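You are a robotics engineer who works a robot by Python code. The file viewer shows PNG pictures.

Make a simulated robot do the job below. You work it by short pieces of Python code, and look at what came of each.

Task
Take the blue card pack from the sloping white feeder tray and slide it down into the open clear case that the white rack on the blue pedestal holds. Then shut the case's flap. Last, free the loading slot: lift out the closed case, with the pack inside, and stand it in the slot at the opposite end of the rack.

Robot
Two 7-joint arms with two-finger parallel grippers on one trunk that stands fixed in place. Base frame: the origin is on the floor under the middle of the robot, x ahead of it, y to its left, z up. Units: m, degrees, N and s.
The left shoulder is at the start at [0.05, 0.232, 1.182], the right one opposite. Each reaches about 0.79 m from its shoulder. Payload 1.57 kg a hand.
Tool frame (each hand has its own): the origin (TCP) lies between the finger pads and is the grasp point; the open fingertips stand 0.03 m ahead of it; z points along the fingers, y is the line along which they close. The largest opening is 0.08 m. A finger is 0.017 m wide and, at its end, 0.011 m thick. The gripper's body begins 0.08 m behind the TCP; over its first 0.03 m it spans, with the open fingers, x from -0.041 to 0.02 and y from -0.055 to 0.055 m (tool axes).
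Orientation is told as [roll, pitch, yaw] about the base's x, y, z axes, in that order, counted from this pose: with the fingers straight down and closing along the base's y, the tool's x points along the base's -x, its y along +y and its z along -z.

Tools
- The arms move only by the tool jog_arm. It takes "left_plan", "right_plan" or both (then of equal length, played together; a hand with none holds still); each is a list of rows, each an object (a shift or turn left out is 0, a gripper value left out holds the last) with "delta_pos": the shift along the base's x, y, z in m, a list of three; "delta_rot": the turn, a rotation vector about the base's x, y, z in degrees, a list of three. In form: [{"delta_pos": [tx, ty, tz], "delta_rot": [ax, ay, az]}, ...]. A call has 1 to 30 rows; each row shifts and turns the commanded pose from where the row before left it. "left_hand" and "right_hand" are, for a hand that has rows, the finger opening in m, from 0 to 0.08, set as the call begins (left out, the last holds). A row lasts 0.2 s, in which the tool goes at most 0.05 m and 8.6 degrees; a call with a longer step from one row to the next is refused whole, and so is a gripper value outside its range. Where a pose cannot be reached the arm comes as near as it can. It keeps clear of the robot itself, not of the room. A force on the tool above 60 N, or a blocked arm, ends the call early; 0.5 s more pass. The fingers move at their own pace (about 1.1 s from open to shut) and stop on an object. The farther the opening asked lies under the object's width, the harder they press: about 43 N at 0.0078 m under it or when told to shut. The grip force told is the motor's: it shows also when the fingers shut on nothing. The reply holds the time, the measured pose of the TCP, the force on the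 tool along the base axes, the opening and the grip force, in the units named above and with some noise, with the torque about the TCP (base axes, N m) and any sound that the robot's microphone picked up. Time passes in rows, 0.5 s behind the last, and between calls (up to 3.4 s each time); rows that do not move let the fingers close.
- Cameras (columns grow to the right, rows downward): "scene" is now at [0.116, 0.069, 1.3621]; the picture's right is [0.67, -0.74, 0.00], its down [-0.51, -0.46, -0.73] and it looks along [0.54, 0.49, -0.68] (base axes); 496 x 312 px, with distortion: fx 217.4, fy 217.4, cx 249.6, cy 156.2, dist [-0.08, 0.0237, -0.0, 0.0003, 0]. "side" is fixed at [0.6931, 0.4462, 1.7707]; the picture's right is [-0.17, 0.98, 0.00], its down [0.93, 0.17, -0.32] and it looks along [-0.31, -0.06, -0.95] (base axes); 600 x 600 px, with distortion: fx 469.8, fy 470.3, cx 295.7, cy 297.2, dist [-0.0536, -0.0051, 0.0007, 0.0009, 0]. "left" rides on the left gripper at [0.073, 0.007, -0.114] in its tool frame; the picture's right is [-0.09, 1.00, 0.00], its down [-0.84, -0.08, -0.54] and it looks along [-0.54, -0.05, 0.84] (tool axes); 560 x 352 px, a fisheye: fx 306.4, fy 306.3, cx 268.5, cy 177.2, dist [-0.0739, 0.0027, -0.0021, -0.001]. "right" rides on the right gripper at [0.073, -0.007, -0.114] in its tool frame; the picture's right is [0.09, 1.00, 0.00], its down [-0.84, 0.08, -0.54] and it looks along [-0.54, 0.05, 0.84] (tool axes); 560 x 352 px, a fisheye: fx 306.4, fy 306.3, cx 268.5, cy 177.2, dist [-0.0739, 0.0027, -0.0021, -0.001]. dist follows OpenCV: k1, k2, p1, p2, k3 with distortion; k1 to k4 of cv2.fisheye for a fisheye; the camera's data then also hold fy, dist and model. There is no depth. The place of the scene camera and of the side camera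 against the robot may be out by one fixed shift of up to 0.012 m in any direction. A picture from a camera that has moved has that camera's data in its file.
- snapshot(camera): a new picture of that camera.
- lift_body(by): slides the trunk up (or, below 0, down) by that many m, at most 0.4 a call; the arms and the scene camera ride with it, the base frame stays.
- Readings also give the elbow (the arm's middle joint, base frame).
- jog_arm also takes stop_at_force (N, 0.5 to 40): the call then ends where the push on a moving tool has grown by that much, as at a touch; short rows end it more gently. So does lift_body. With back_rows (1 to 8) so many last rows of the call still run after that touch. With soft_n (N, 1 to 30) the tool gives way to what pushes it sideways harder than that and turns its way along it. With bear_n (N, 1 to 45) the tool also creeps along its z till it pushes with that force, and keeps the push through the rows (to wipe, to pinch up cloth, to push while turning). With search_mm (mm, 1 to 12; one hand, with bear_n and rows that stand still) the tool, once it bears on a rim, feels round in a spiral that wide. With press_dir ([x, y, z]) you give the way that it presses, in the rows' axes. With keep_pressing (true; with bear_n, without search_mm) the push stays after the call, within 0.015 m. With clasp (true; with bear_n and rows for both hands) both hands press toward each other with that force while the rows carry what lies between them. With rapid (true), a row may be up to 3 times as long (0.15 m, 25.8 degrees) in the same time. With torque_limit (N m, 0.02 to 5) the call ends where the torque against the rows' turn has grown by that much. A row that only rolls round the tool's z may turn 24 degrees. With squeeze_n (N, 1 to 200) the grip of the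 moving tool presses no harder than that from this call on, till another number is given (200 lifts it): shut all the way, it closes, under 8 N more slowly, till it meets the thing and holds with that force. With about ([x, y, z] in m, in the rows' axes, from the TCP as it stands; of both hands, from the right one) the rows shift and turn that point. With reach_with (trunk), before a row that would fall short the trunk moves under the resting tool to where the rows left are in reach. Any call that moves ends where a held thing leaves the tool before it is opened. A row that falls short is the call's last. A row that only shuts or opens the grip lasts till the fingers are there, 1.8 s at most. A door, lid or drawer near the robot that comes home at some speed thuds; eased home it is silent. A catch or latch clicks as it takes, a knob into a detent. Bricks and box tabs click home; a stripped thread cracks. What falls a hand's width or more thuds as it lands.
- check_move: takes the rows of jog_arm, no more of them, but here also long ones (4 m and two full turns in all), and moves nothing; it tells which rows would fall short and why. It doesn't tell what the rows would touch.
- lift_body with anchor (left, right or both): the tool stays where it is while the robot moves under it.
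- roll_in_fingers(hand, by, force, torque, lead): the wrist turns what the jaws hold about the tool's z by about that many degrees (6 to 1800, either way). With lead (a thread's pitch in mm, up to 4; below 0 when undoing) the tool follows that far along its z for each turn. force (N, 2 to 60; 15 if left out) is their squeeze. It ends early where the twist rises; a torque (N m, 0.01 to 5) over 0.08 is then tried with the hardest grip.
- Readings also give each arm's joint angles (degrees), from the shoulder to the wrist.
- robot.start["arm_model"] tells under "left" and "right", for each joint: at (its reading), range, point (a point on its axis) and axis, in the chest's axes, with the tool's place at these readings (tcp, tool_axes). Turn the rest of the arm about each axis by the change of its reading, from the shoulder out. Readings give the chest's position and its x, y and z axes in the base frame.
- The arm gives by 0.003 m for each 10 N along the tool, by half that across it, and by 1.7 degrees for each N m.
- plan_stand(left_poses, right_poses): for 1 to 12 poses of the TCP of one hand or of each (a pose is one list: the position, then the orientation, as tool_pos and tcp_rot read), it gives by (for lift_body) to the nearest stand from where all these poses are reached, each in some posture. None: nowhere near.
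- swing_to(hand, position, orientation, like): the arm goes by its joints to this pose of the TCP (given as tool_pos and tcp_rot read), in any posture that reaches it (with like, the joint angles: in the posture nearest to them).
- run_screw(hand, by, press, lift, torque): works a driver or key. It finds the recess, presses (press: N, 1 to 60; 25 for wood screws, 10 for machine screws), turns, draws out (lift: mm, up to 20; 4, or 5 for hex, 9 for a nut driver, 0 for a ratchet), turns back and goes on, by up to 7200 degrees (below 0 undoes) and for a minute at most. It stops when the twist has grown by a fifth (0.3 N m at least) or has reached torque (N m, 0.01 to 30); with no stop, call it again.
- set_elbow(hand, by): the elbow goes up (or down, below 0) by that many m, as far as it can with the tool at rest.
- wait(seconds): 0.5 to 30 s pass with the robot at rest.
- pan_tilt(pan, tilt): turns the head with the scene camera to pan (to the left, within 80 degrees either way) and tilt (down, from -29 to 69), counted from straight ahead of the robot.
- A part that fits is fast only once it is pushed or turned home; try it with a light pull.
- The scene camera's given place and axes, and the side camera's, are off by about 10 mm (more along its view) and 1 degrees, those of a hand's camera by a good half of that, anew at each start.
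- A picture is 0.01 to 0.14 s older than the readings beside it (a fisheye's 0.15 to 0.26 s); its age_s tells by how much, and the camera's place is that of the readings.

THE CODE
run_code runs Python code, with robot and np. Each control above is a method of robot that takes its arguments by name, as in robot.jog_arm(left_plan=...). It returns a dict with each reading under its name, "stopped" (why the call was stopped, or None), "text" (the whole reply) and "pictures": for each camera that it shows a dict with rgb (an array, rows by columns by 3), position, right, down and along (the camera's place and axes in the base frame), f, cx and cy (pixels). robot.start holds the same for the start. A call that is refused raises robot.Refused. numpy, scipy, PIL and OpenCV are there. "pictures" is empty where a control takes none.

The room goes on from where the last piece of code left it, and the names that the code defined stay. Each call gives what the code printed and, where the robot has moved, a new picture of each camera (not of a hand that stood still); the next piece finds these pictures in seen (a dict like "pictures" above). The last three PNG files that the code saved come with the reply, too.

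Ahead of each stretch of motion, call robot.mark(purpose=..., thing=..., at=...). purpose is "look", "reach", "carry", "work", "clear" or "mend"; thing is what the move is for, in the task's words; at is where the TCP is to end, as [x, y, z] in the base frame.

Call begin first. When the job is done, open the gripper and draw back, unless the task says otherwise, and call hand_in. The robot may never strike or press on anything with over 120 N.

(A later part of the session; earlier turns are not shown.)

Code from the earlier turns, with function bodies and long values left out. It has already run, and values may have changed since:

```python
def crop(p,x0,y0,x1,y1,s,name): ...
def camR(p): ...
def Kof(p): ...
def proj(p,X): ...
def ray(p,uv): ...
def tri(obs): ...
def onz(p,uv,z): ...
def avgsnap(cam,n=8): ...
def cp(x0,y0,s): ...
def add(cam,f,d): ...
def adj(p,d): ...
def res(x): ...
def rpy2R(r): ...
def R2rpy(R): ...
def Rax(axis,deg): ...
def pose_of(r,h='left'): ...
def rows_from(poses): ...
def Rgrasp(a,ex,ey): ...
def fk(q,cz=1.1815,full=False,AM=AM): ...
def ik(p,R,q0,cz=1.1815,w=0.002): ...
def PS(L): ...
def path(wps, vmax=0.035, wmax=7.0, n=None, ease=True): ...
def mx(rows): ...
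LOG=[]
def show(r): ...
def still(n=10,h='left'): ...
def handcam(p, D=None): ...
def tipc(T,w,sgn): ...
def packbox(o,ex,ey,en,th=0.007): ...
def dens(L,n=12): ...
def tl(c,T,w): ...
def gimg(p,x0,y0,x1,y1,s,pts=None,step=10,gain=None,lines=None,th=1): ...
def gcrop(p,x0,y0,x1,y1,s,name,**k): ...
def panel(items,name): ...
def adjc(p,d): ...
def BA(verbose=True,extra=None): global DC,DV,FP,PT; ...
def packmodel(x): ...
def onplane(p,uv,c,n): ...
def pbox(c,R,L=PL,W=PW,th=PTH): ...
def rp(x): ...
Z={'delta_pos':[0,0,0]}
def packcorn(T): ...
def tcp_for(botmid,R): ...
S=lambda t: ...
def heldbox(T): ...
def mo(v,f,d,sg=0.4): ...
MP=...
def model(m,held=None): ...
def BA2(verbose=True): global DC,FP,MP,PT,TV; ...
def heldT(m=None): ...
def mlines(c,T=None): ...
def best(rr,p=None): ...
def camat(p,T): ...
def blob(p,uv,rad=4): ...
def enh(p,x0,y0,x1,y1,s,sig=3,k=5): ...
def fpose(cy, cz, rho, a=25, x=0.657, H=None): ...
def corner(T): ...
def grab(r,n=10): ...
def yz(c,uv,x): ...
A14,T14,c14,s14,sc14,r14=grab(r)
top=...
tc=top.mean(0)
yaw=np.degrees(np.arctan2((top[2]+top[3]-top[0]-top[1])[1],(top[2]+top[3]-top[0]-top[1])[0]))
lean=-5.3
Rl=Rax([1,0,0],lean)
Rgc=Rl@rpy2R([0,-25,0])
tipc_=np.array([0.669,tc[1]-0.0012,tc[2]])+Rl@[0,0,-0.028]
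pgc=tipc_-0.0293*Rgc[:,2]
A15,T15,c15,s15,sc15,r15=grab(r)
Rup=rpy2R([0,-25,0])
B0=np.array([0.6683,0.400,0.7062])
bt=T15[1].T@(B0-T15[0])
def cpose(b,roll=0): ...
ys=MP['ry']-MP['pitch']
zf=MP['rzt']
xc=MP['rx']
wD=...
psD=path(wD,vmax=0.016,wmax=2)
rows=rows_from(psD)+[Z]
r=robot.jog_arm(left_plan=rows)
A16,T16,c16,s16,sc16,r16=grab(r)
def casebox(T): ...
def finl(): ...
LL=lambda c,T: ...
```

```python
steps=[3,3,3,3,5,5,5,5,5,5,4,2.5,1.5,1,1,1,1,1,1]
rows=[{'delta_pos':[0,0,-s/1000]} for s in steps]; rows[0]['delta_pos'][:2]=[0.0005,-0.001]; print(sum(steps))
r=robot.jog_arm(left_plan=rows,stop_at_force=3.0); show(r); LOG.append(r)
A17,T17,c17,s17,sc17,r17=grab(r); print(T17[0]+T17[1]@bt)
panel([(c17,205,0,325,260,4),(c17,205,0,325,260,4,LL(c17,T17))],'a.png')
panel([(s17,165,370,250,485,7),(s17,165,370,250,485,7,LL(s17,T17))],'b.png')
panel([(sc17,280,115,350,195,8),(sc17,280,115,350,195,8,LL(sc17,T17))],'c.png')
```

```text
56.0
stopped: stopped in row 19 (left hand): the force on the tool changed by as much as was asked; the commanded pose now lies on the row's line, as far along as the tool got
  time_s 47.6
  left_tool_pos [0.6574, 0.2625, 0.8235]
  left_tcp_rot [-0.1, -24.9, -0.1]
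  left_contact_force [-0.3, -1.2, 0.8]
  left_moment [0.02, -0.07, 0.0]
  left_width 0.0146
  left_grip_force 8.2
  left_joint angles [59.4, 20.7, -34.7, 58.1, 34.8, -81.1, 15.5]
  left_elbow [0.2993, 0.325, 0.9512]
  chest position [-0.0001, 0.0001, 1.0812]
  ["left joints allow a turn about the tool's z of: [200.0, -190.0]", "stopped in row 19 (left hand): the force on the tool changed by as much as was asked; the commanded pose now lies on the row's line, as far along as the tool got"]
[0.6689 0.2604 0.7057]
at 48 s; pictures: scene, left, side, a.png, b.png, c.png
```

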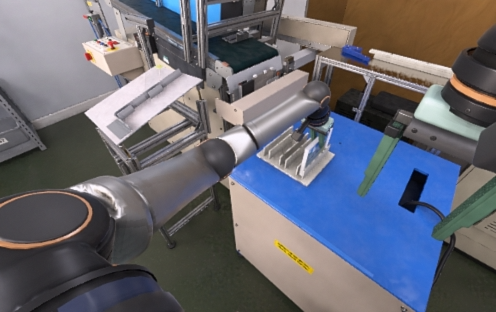

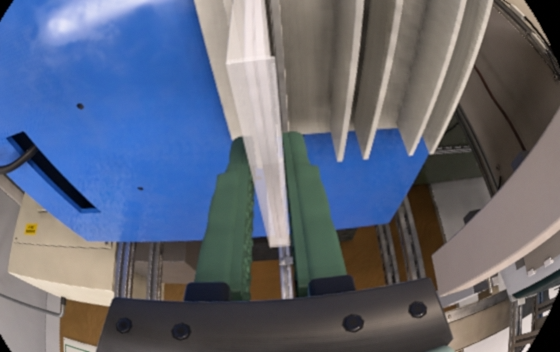

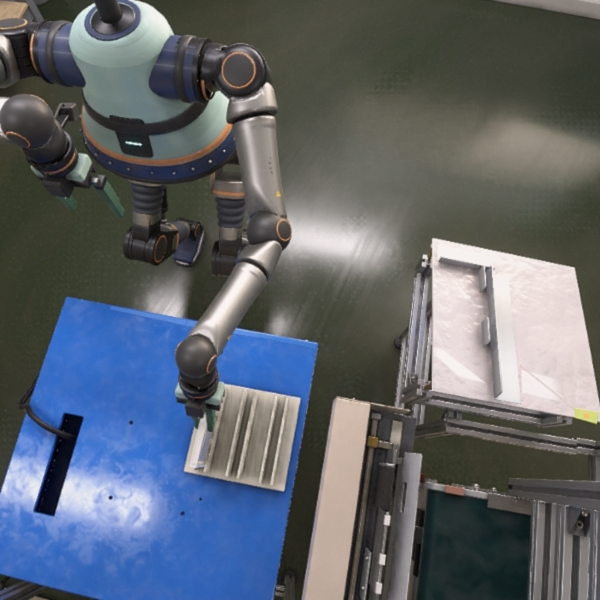

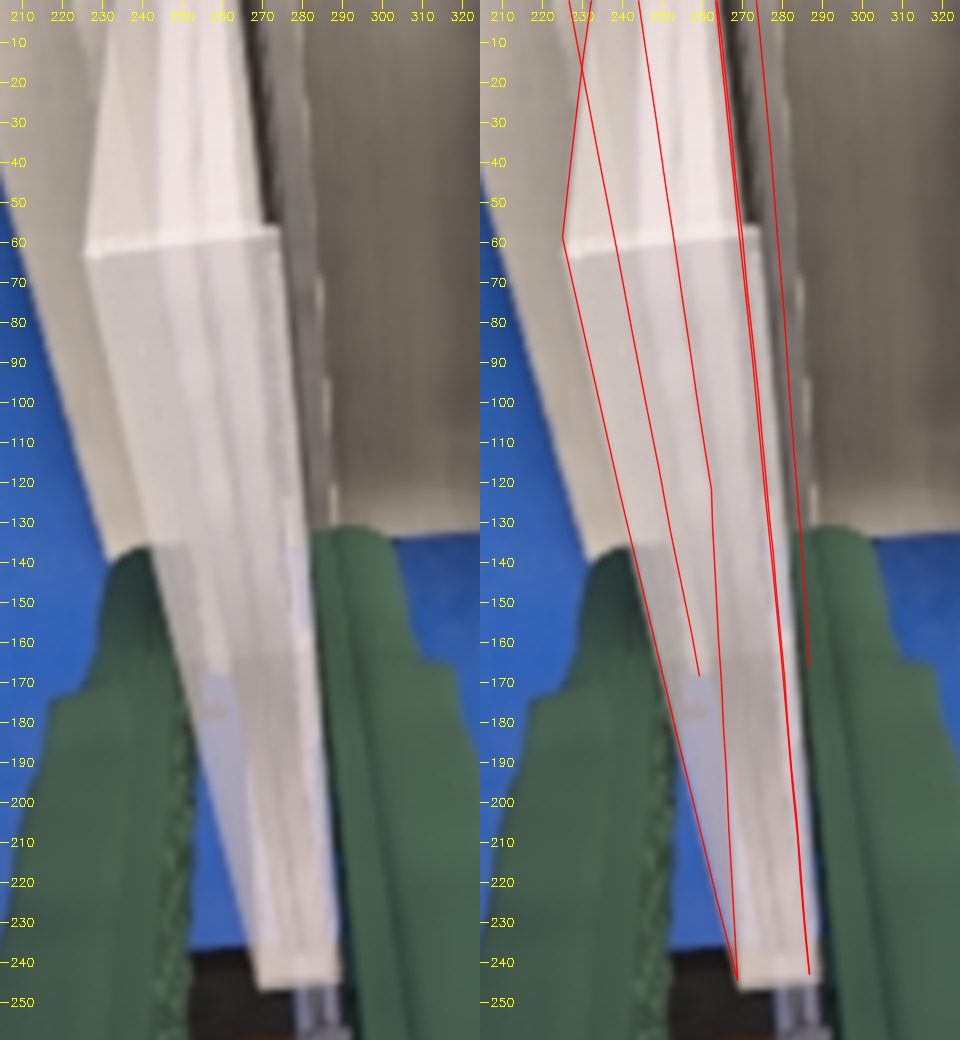

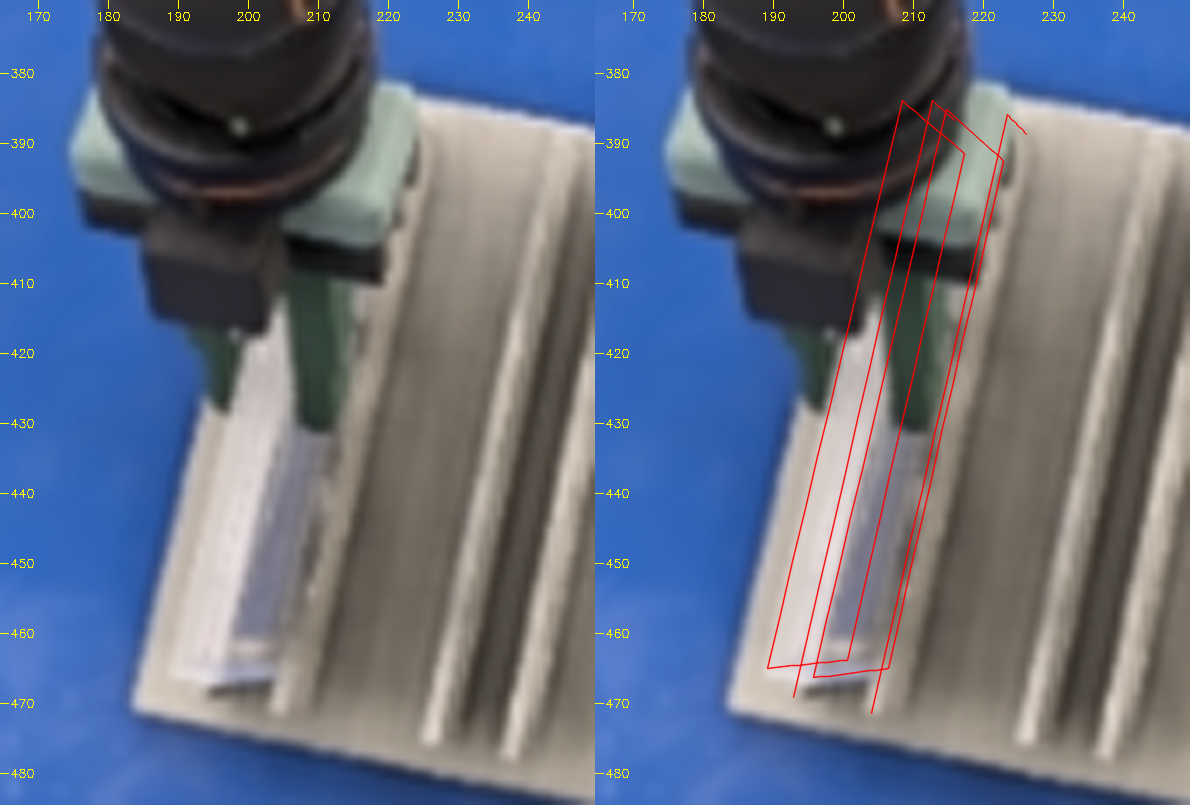

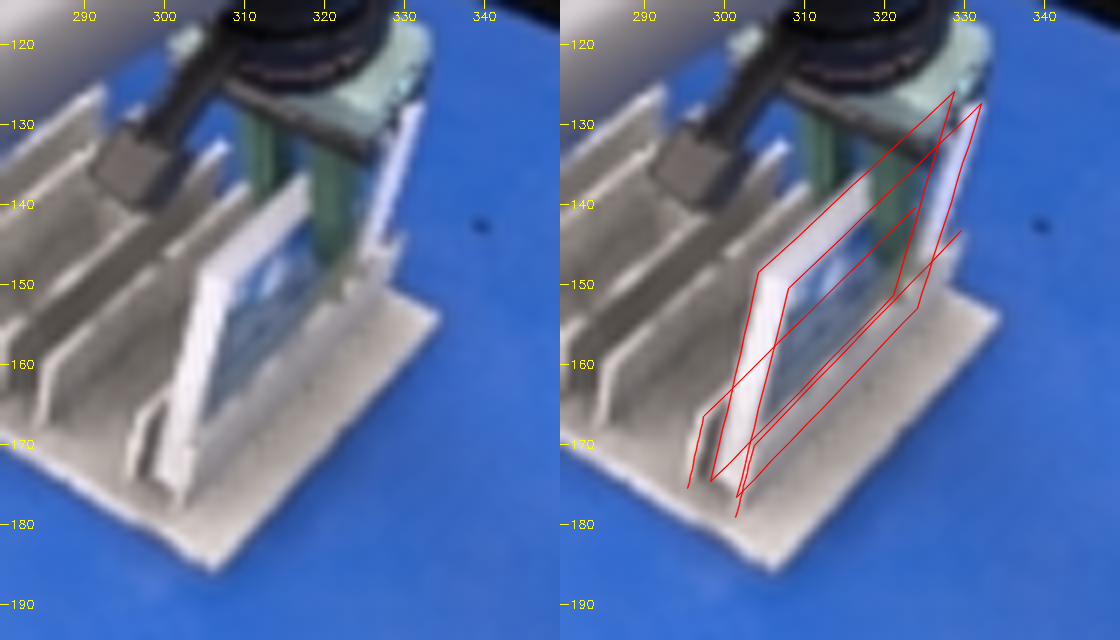

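```python
pe=T17[0]+np.array([-0.125,0.025,0.135])
robot.mark(purpose='clear',thing='closed case',at=[float(v) for v in pe])
r=robot.jog_arm(left_plan=[Z],left_hand=0.04,squeeze_n=200); show(r); LOG.append(r)
assert r['left_width']>0.033
psE=path([T17,(T17[0]+[-0.018,0,0.045],T17[1]),(T17[0]+[-0.06,0.005,0.10],T17[1]),(pe,T17[1])],vmax=0.028)
rows=rows_from(psE)+[Z]; print(mx(rows[:-1]),robot.check_move(left_plan=rows)['text'])
r=robot.jog_arm(left_plan=rows,left_hand=0.08); show(r); LOG.append(r)
A18,T18,c18,s18,sc18,r18=grab(r)
panel([(c18,170,30,370,230,5)],'a.png')
panel([(s18,165,370,310,500,7)],'b.png')
panel([(sc18,250,110,350,195,10)],'c.png')
```

```text
stopped: None
  time_s 48.3
  left_tool_pos [0.6574, 0.2626, 0.8233]
  left_tcp_rot [-0.1, -24.9, -0.1]
  left_contact_force [0.2, 0.3, 0.6]
  left_moment [0.01, -0.01, 0.02]
  left_width 0.0404
  left_grip_force 0.0
  left_joint angles [59.3, 20.7, -34.7, 58.2, 34.8, -81.2, 15.5]
  left_elbow [0.2993, 0.325, 0.9512]
  chest position [-0.0001, 0.0001, 1.0812]
  ["left joints allow a turn about the tool's z of: [200.0, -190.0]"]
(9, np.float64(0.0278), np.float64(0.0)) every row is in reach
stopped: None
  time_s 50.7
  left_tool_pos [0.5351, 0.2864, 0.9581]
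  left_tcp_rot [-0.1, -24.9, -0.1]
  left_contact_force [-0.2, 0.5, -0.5]
  left_moment [-0.01, 0.02, -0.02]
  left_width 0.0801
  left_grip_force 0.0
  left_joint angles [59.0, 40.5, -30.9, 99.4, 52.0, -107.7, 31.0]
  left_elbow [0.2569, 0.417, 0.9738]
  chest position [-0.0001, 0.0001, 1.0809]
  ["left joints allow a turn about the tool's z of: [210.0, -140.0]"]
at 51 s; pictures: scene, left, side, a.png, b.png, c.png
```

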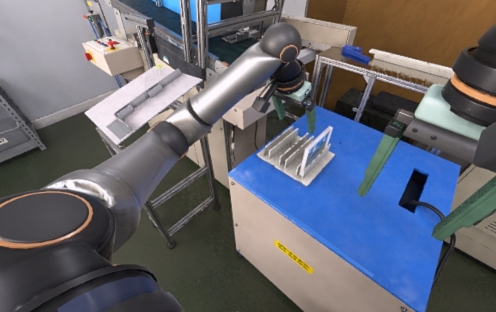

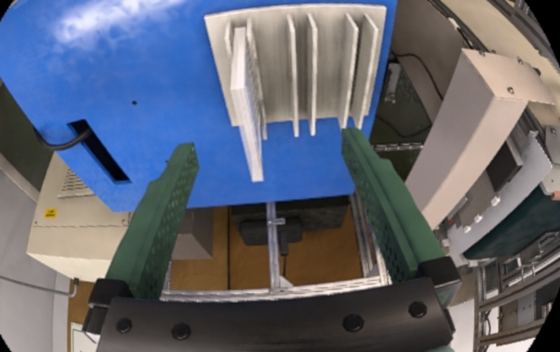

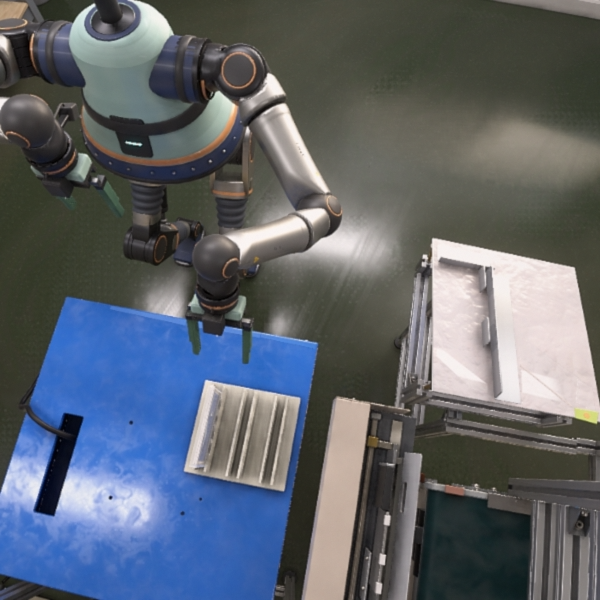

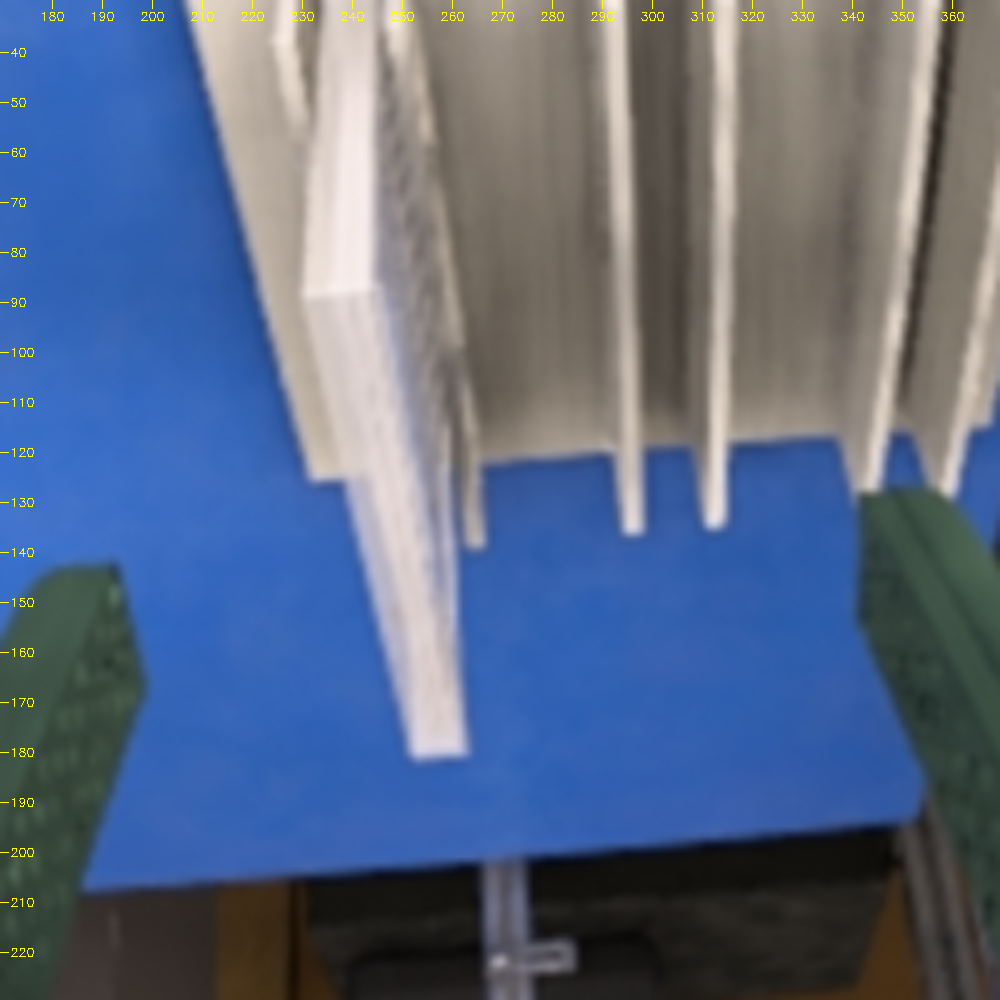

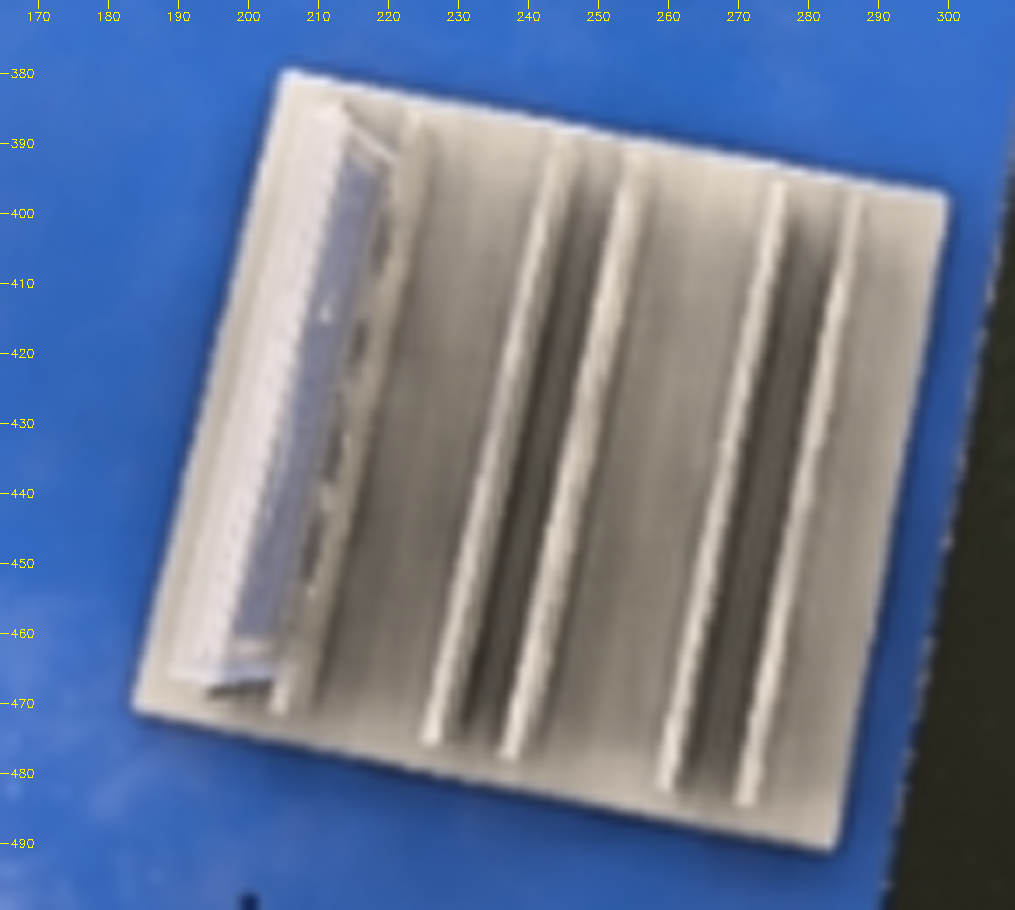

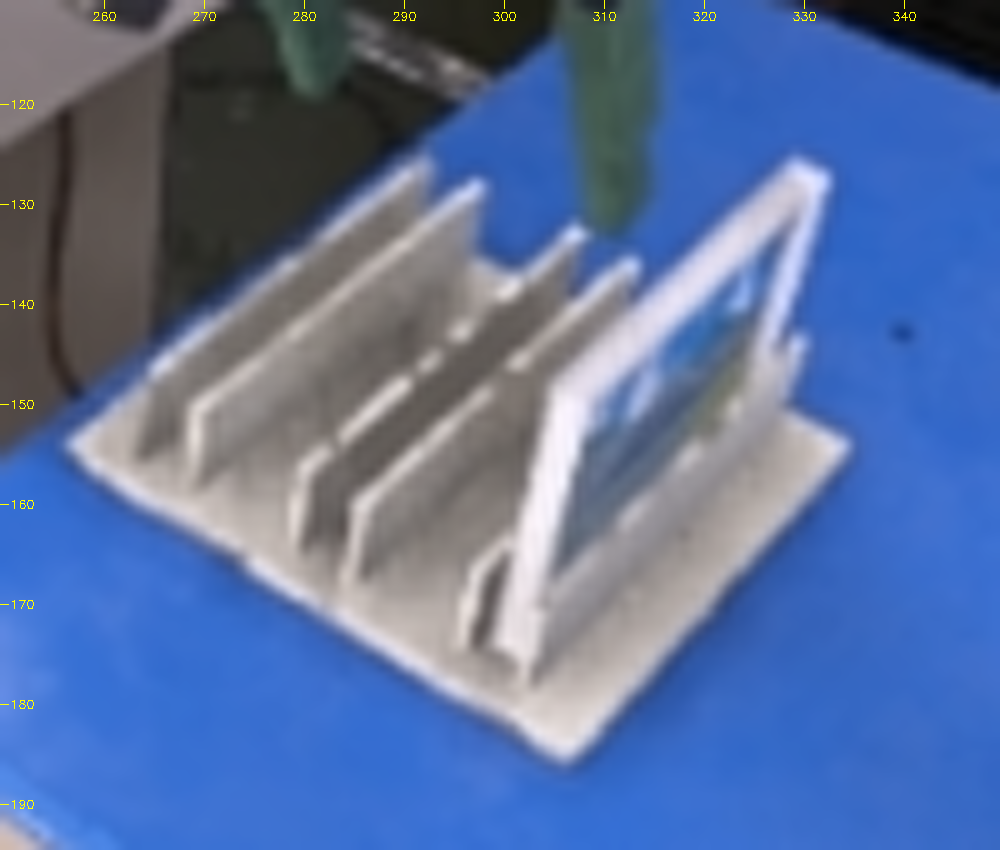

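Request:
hand_in()

```text
Handed in.
```

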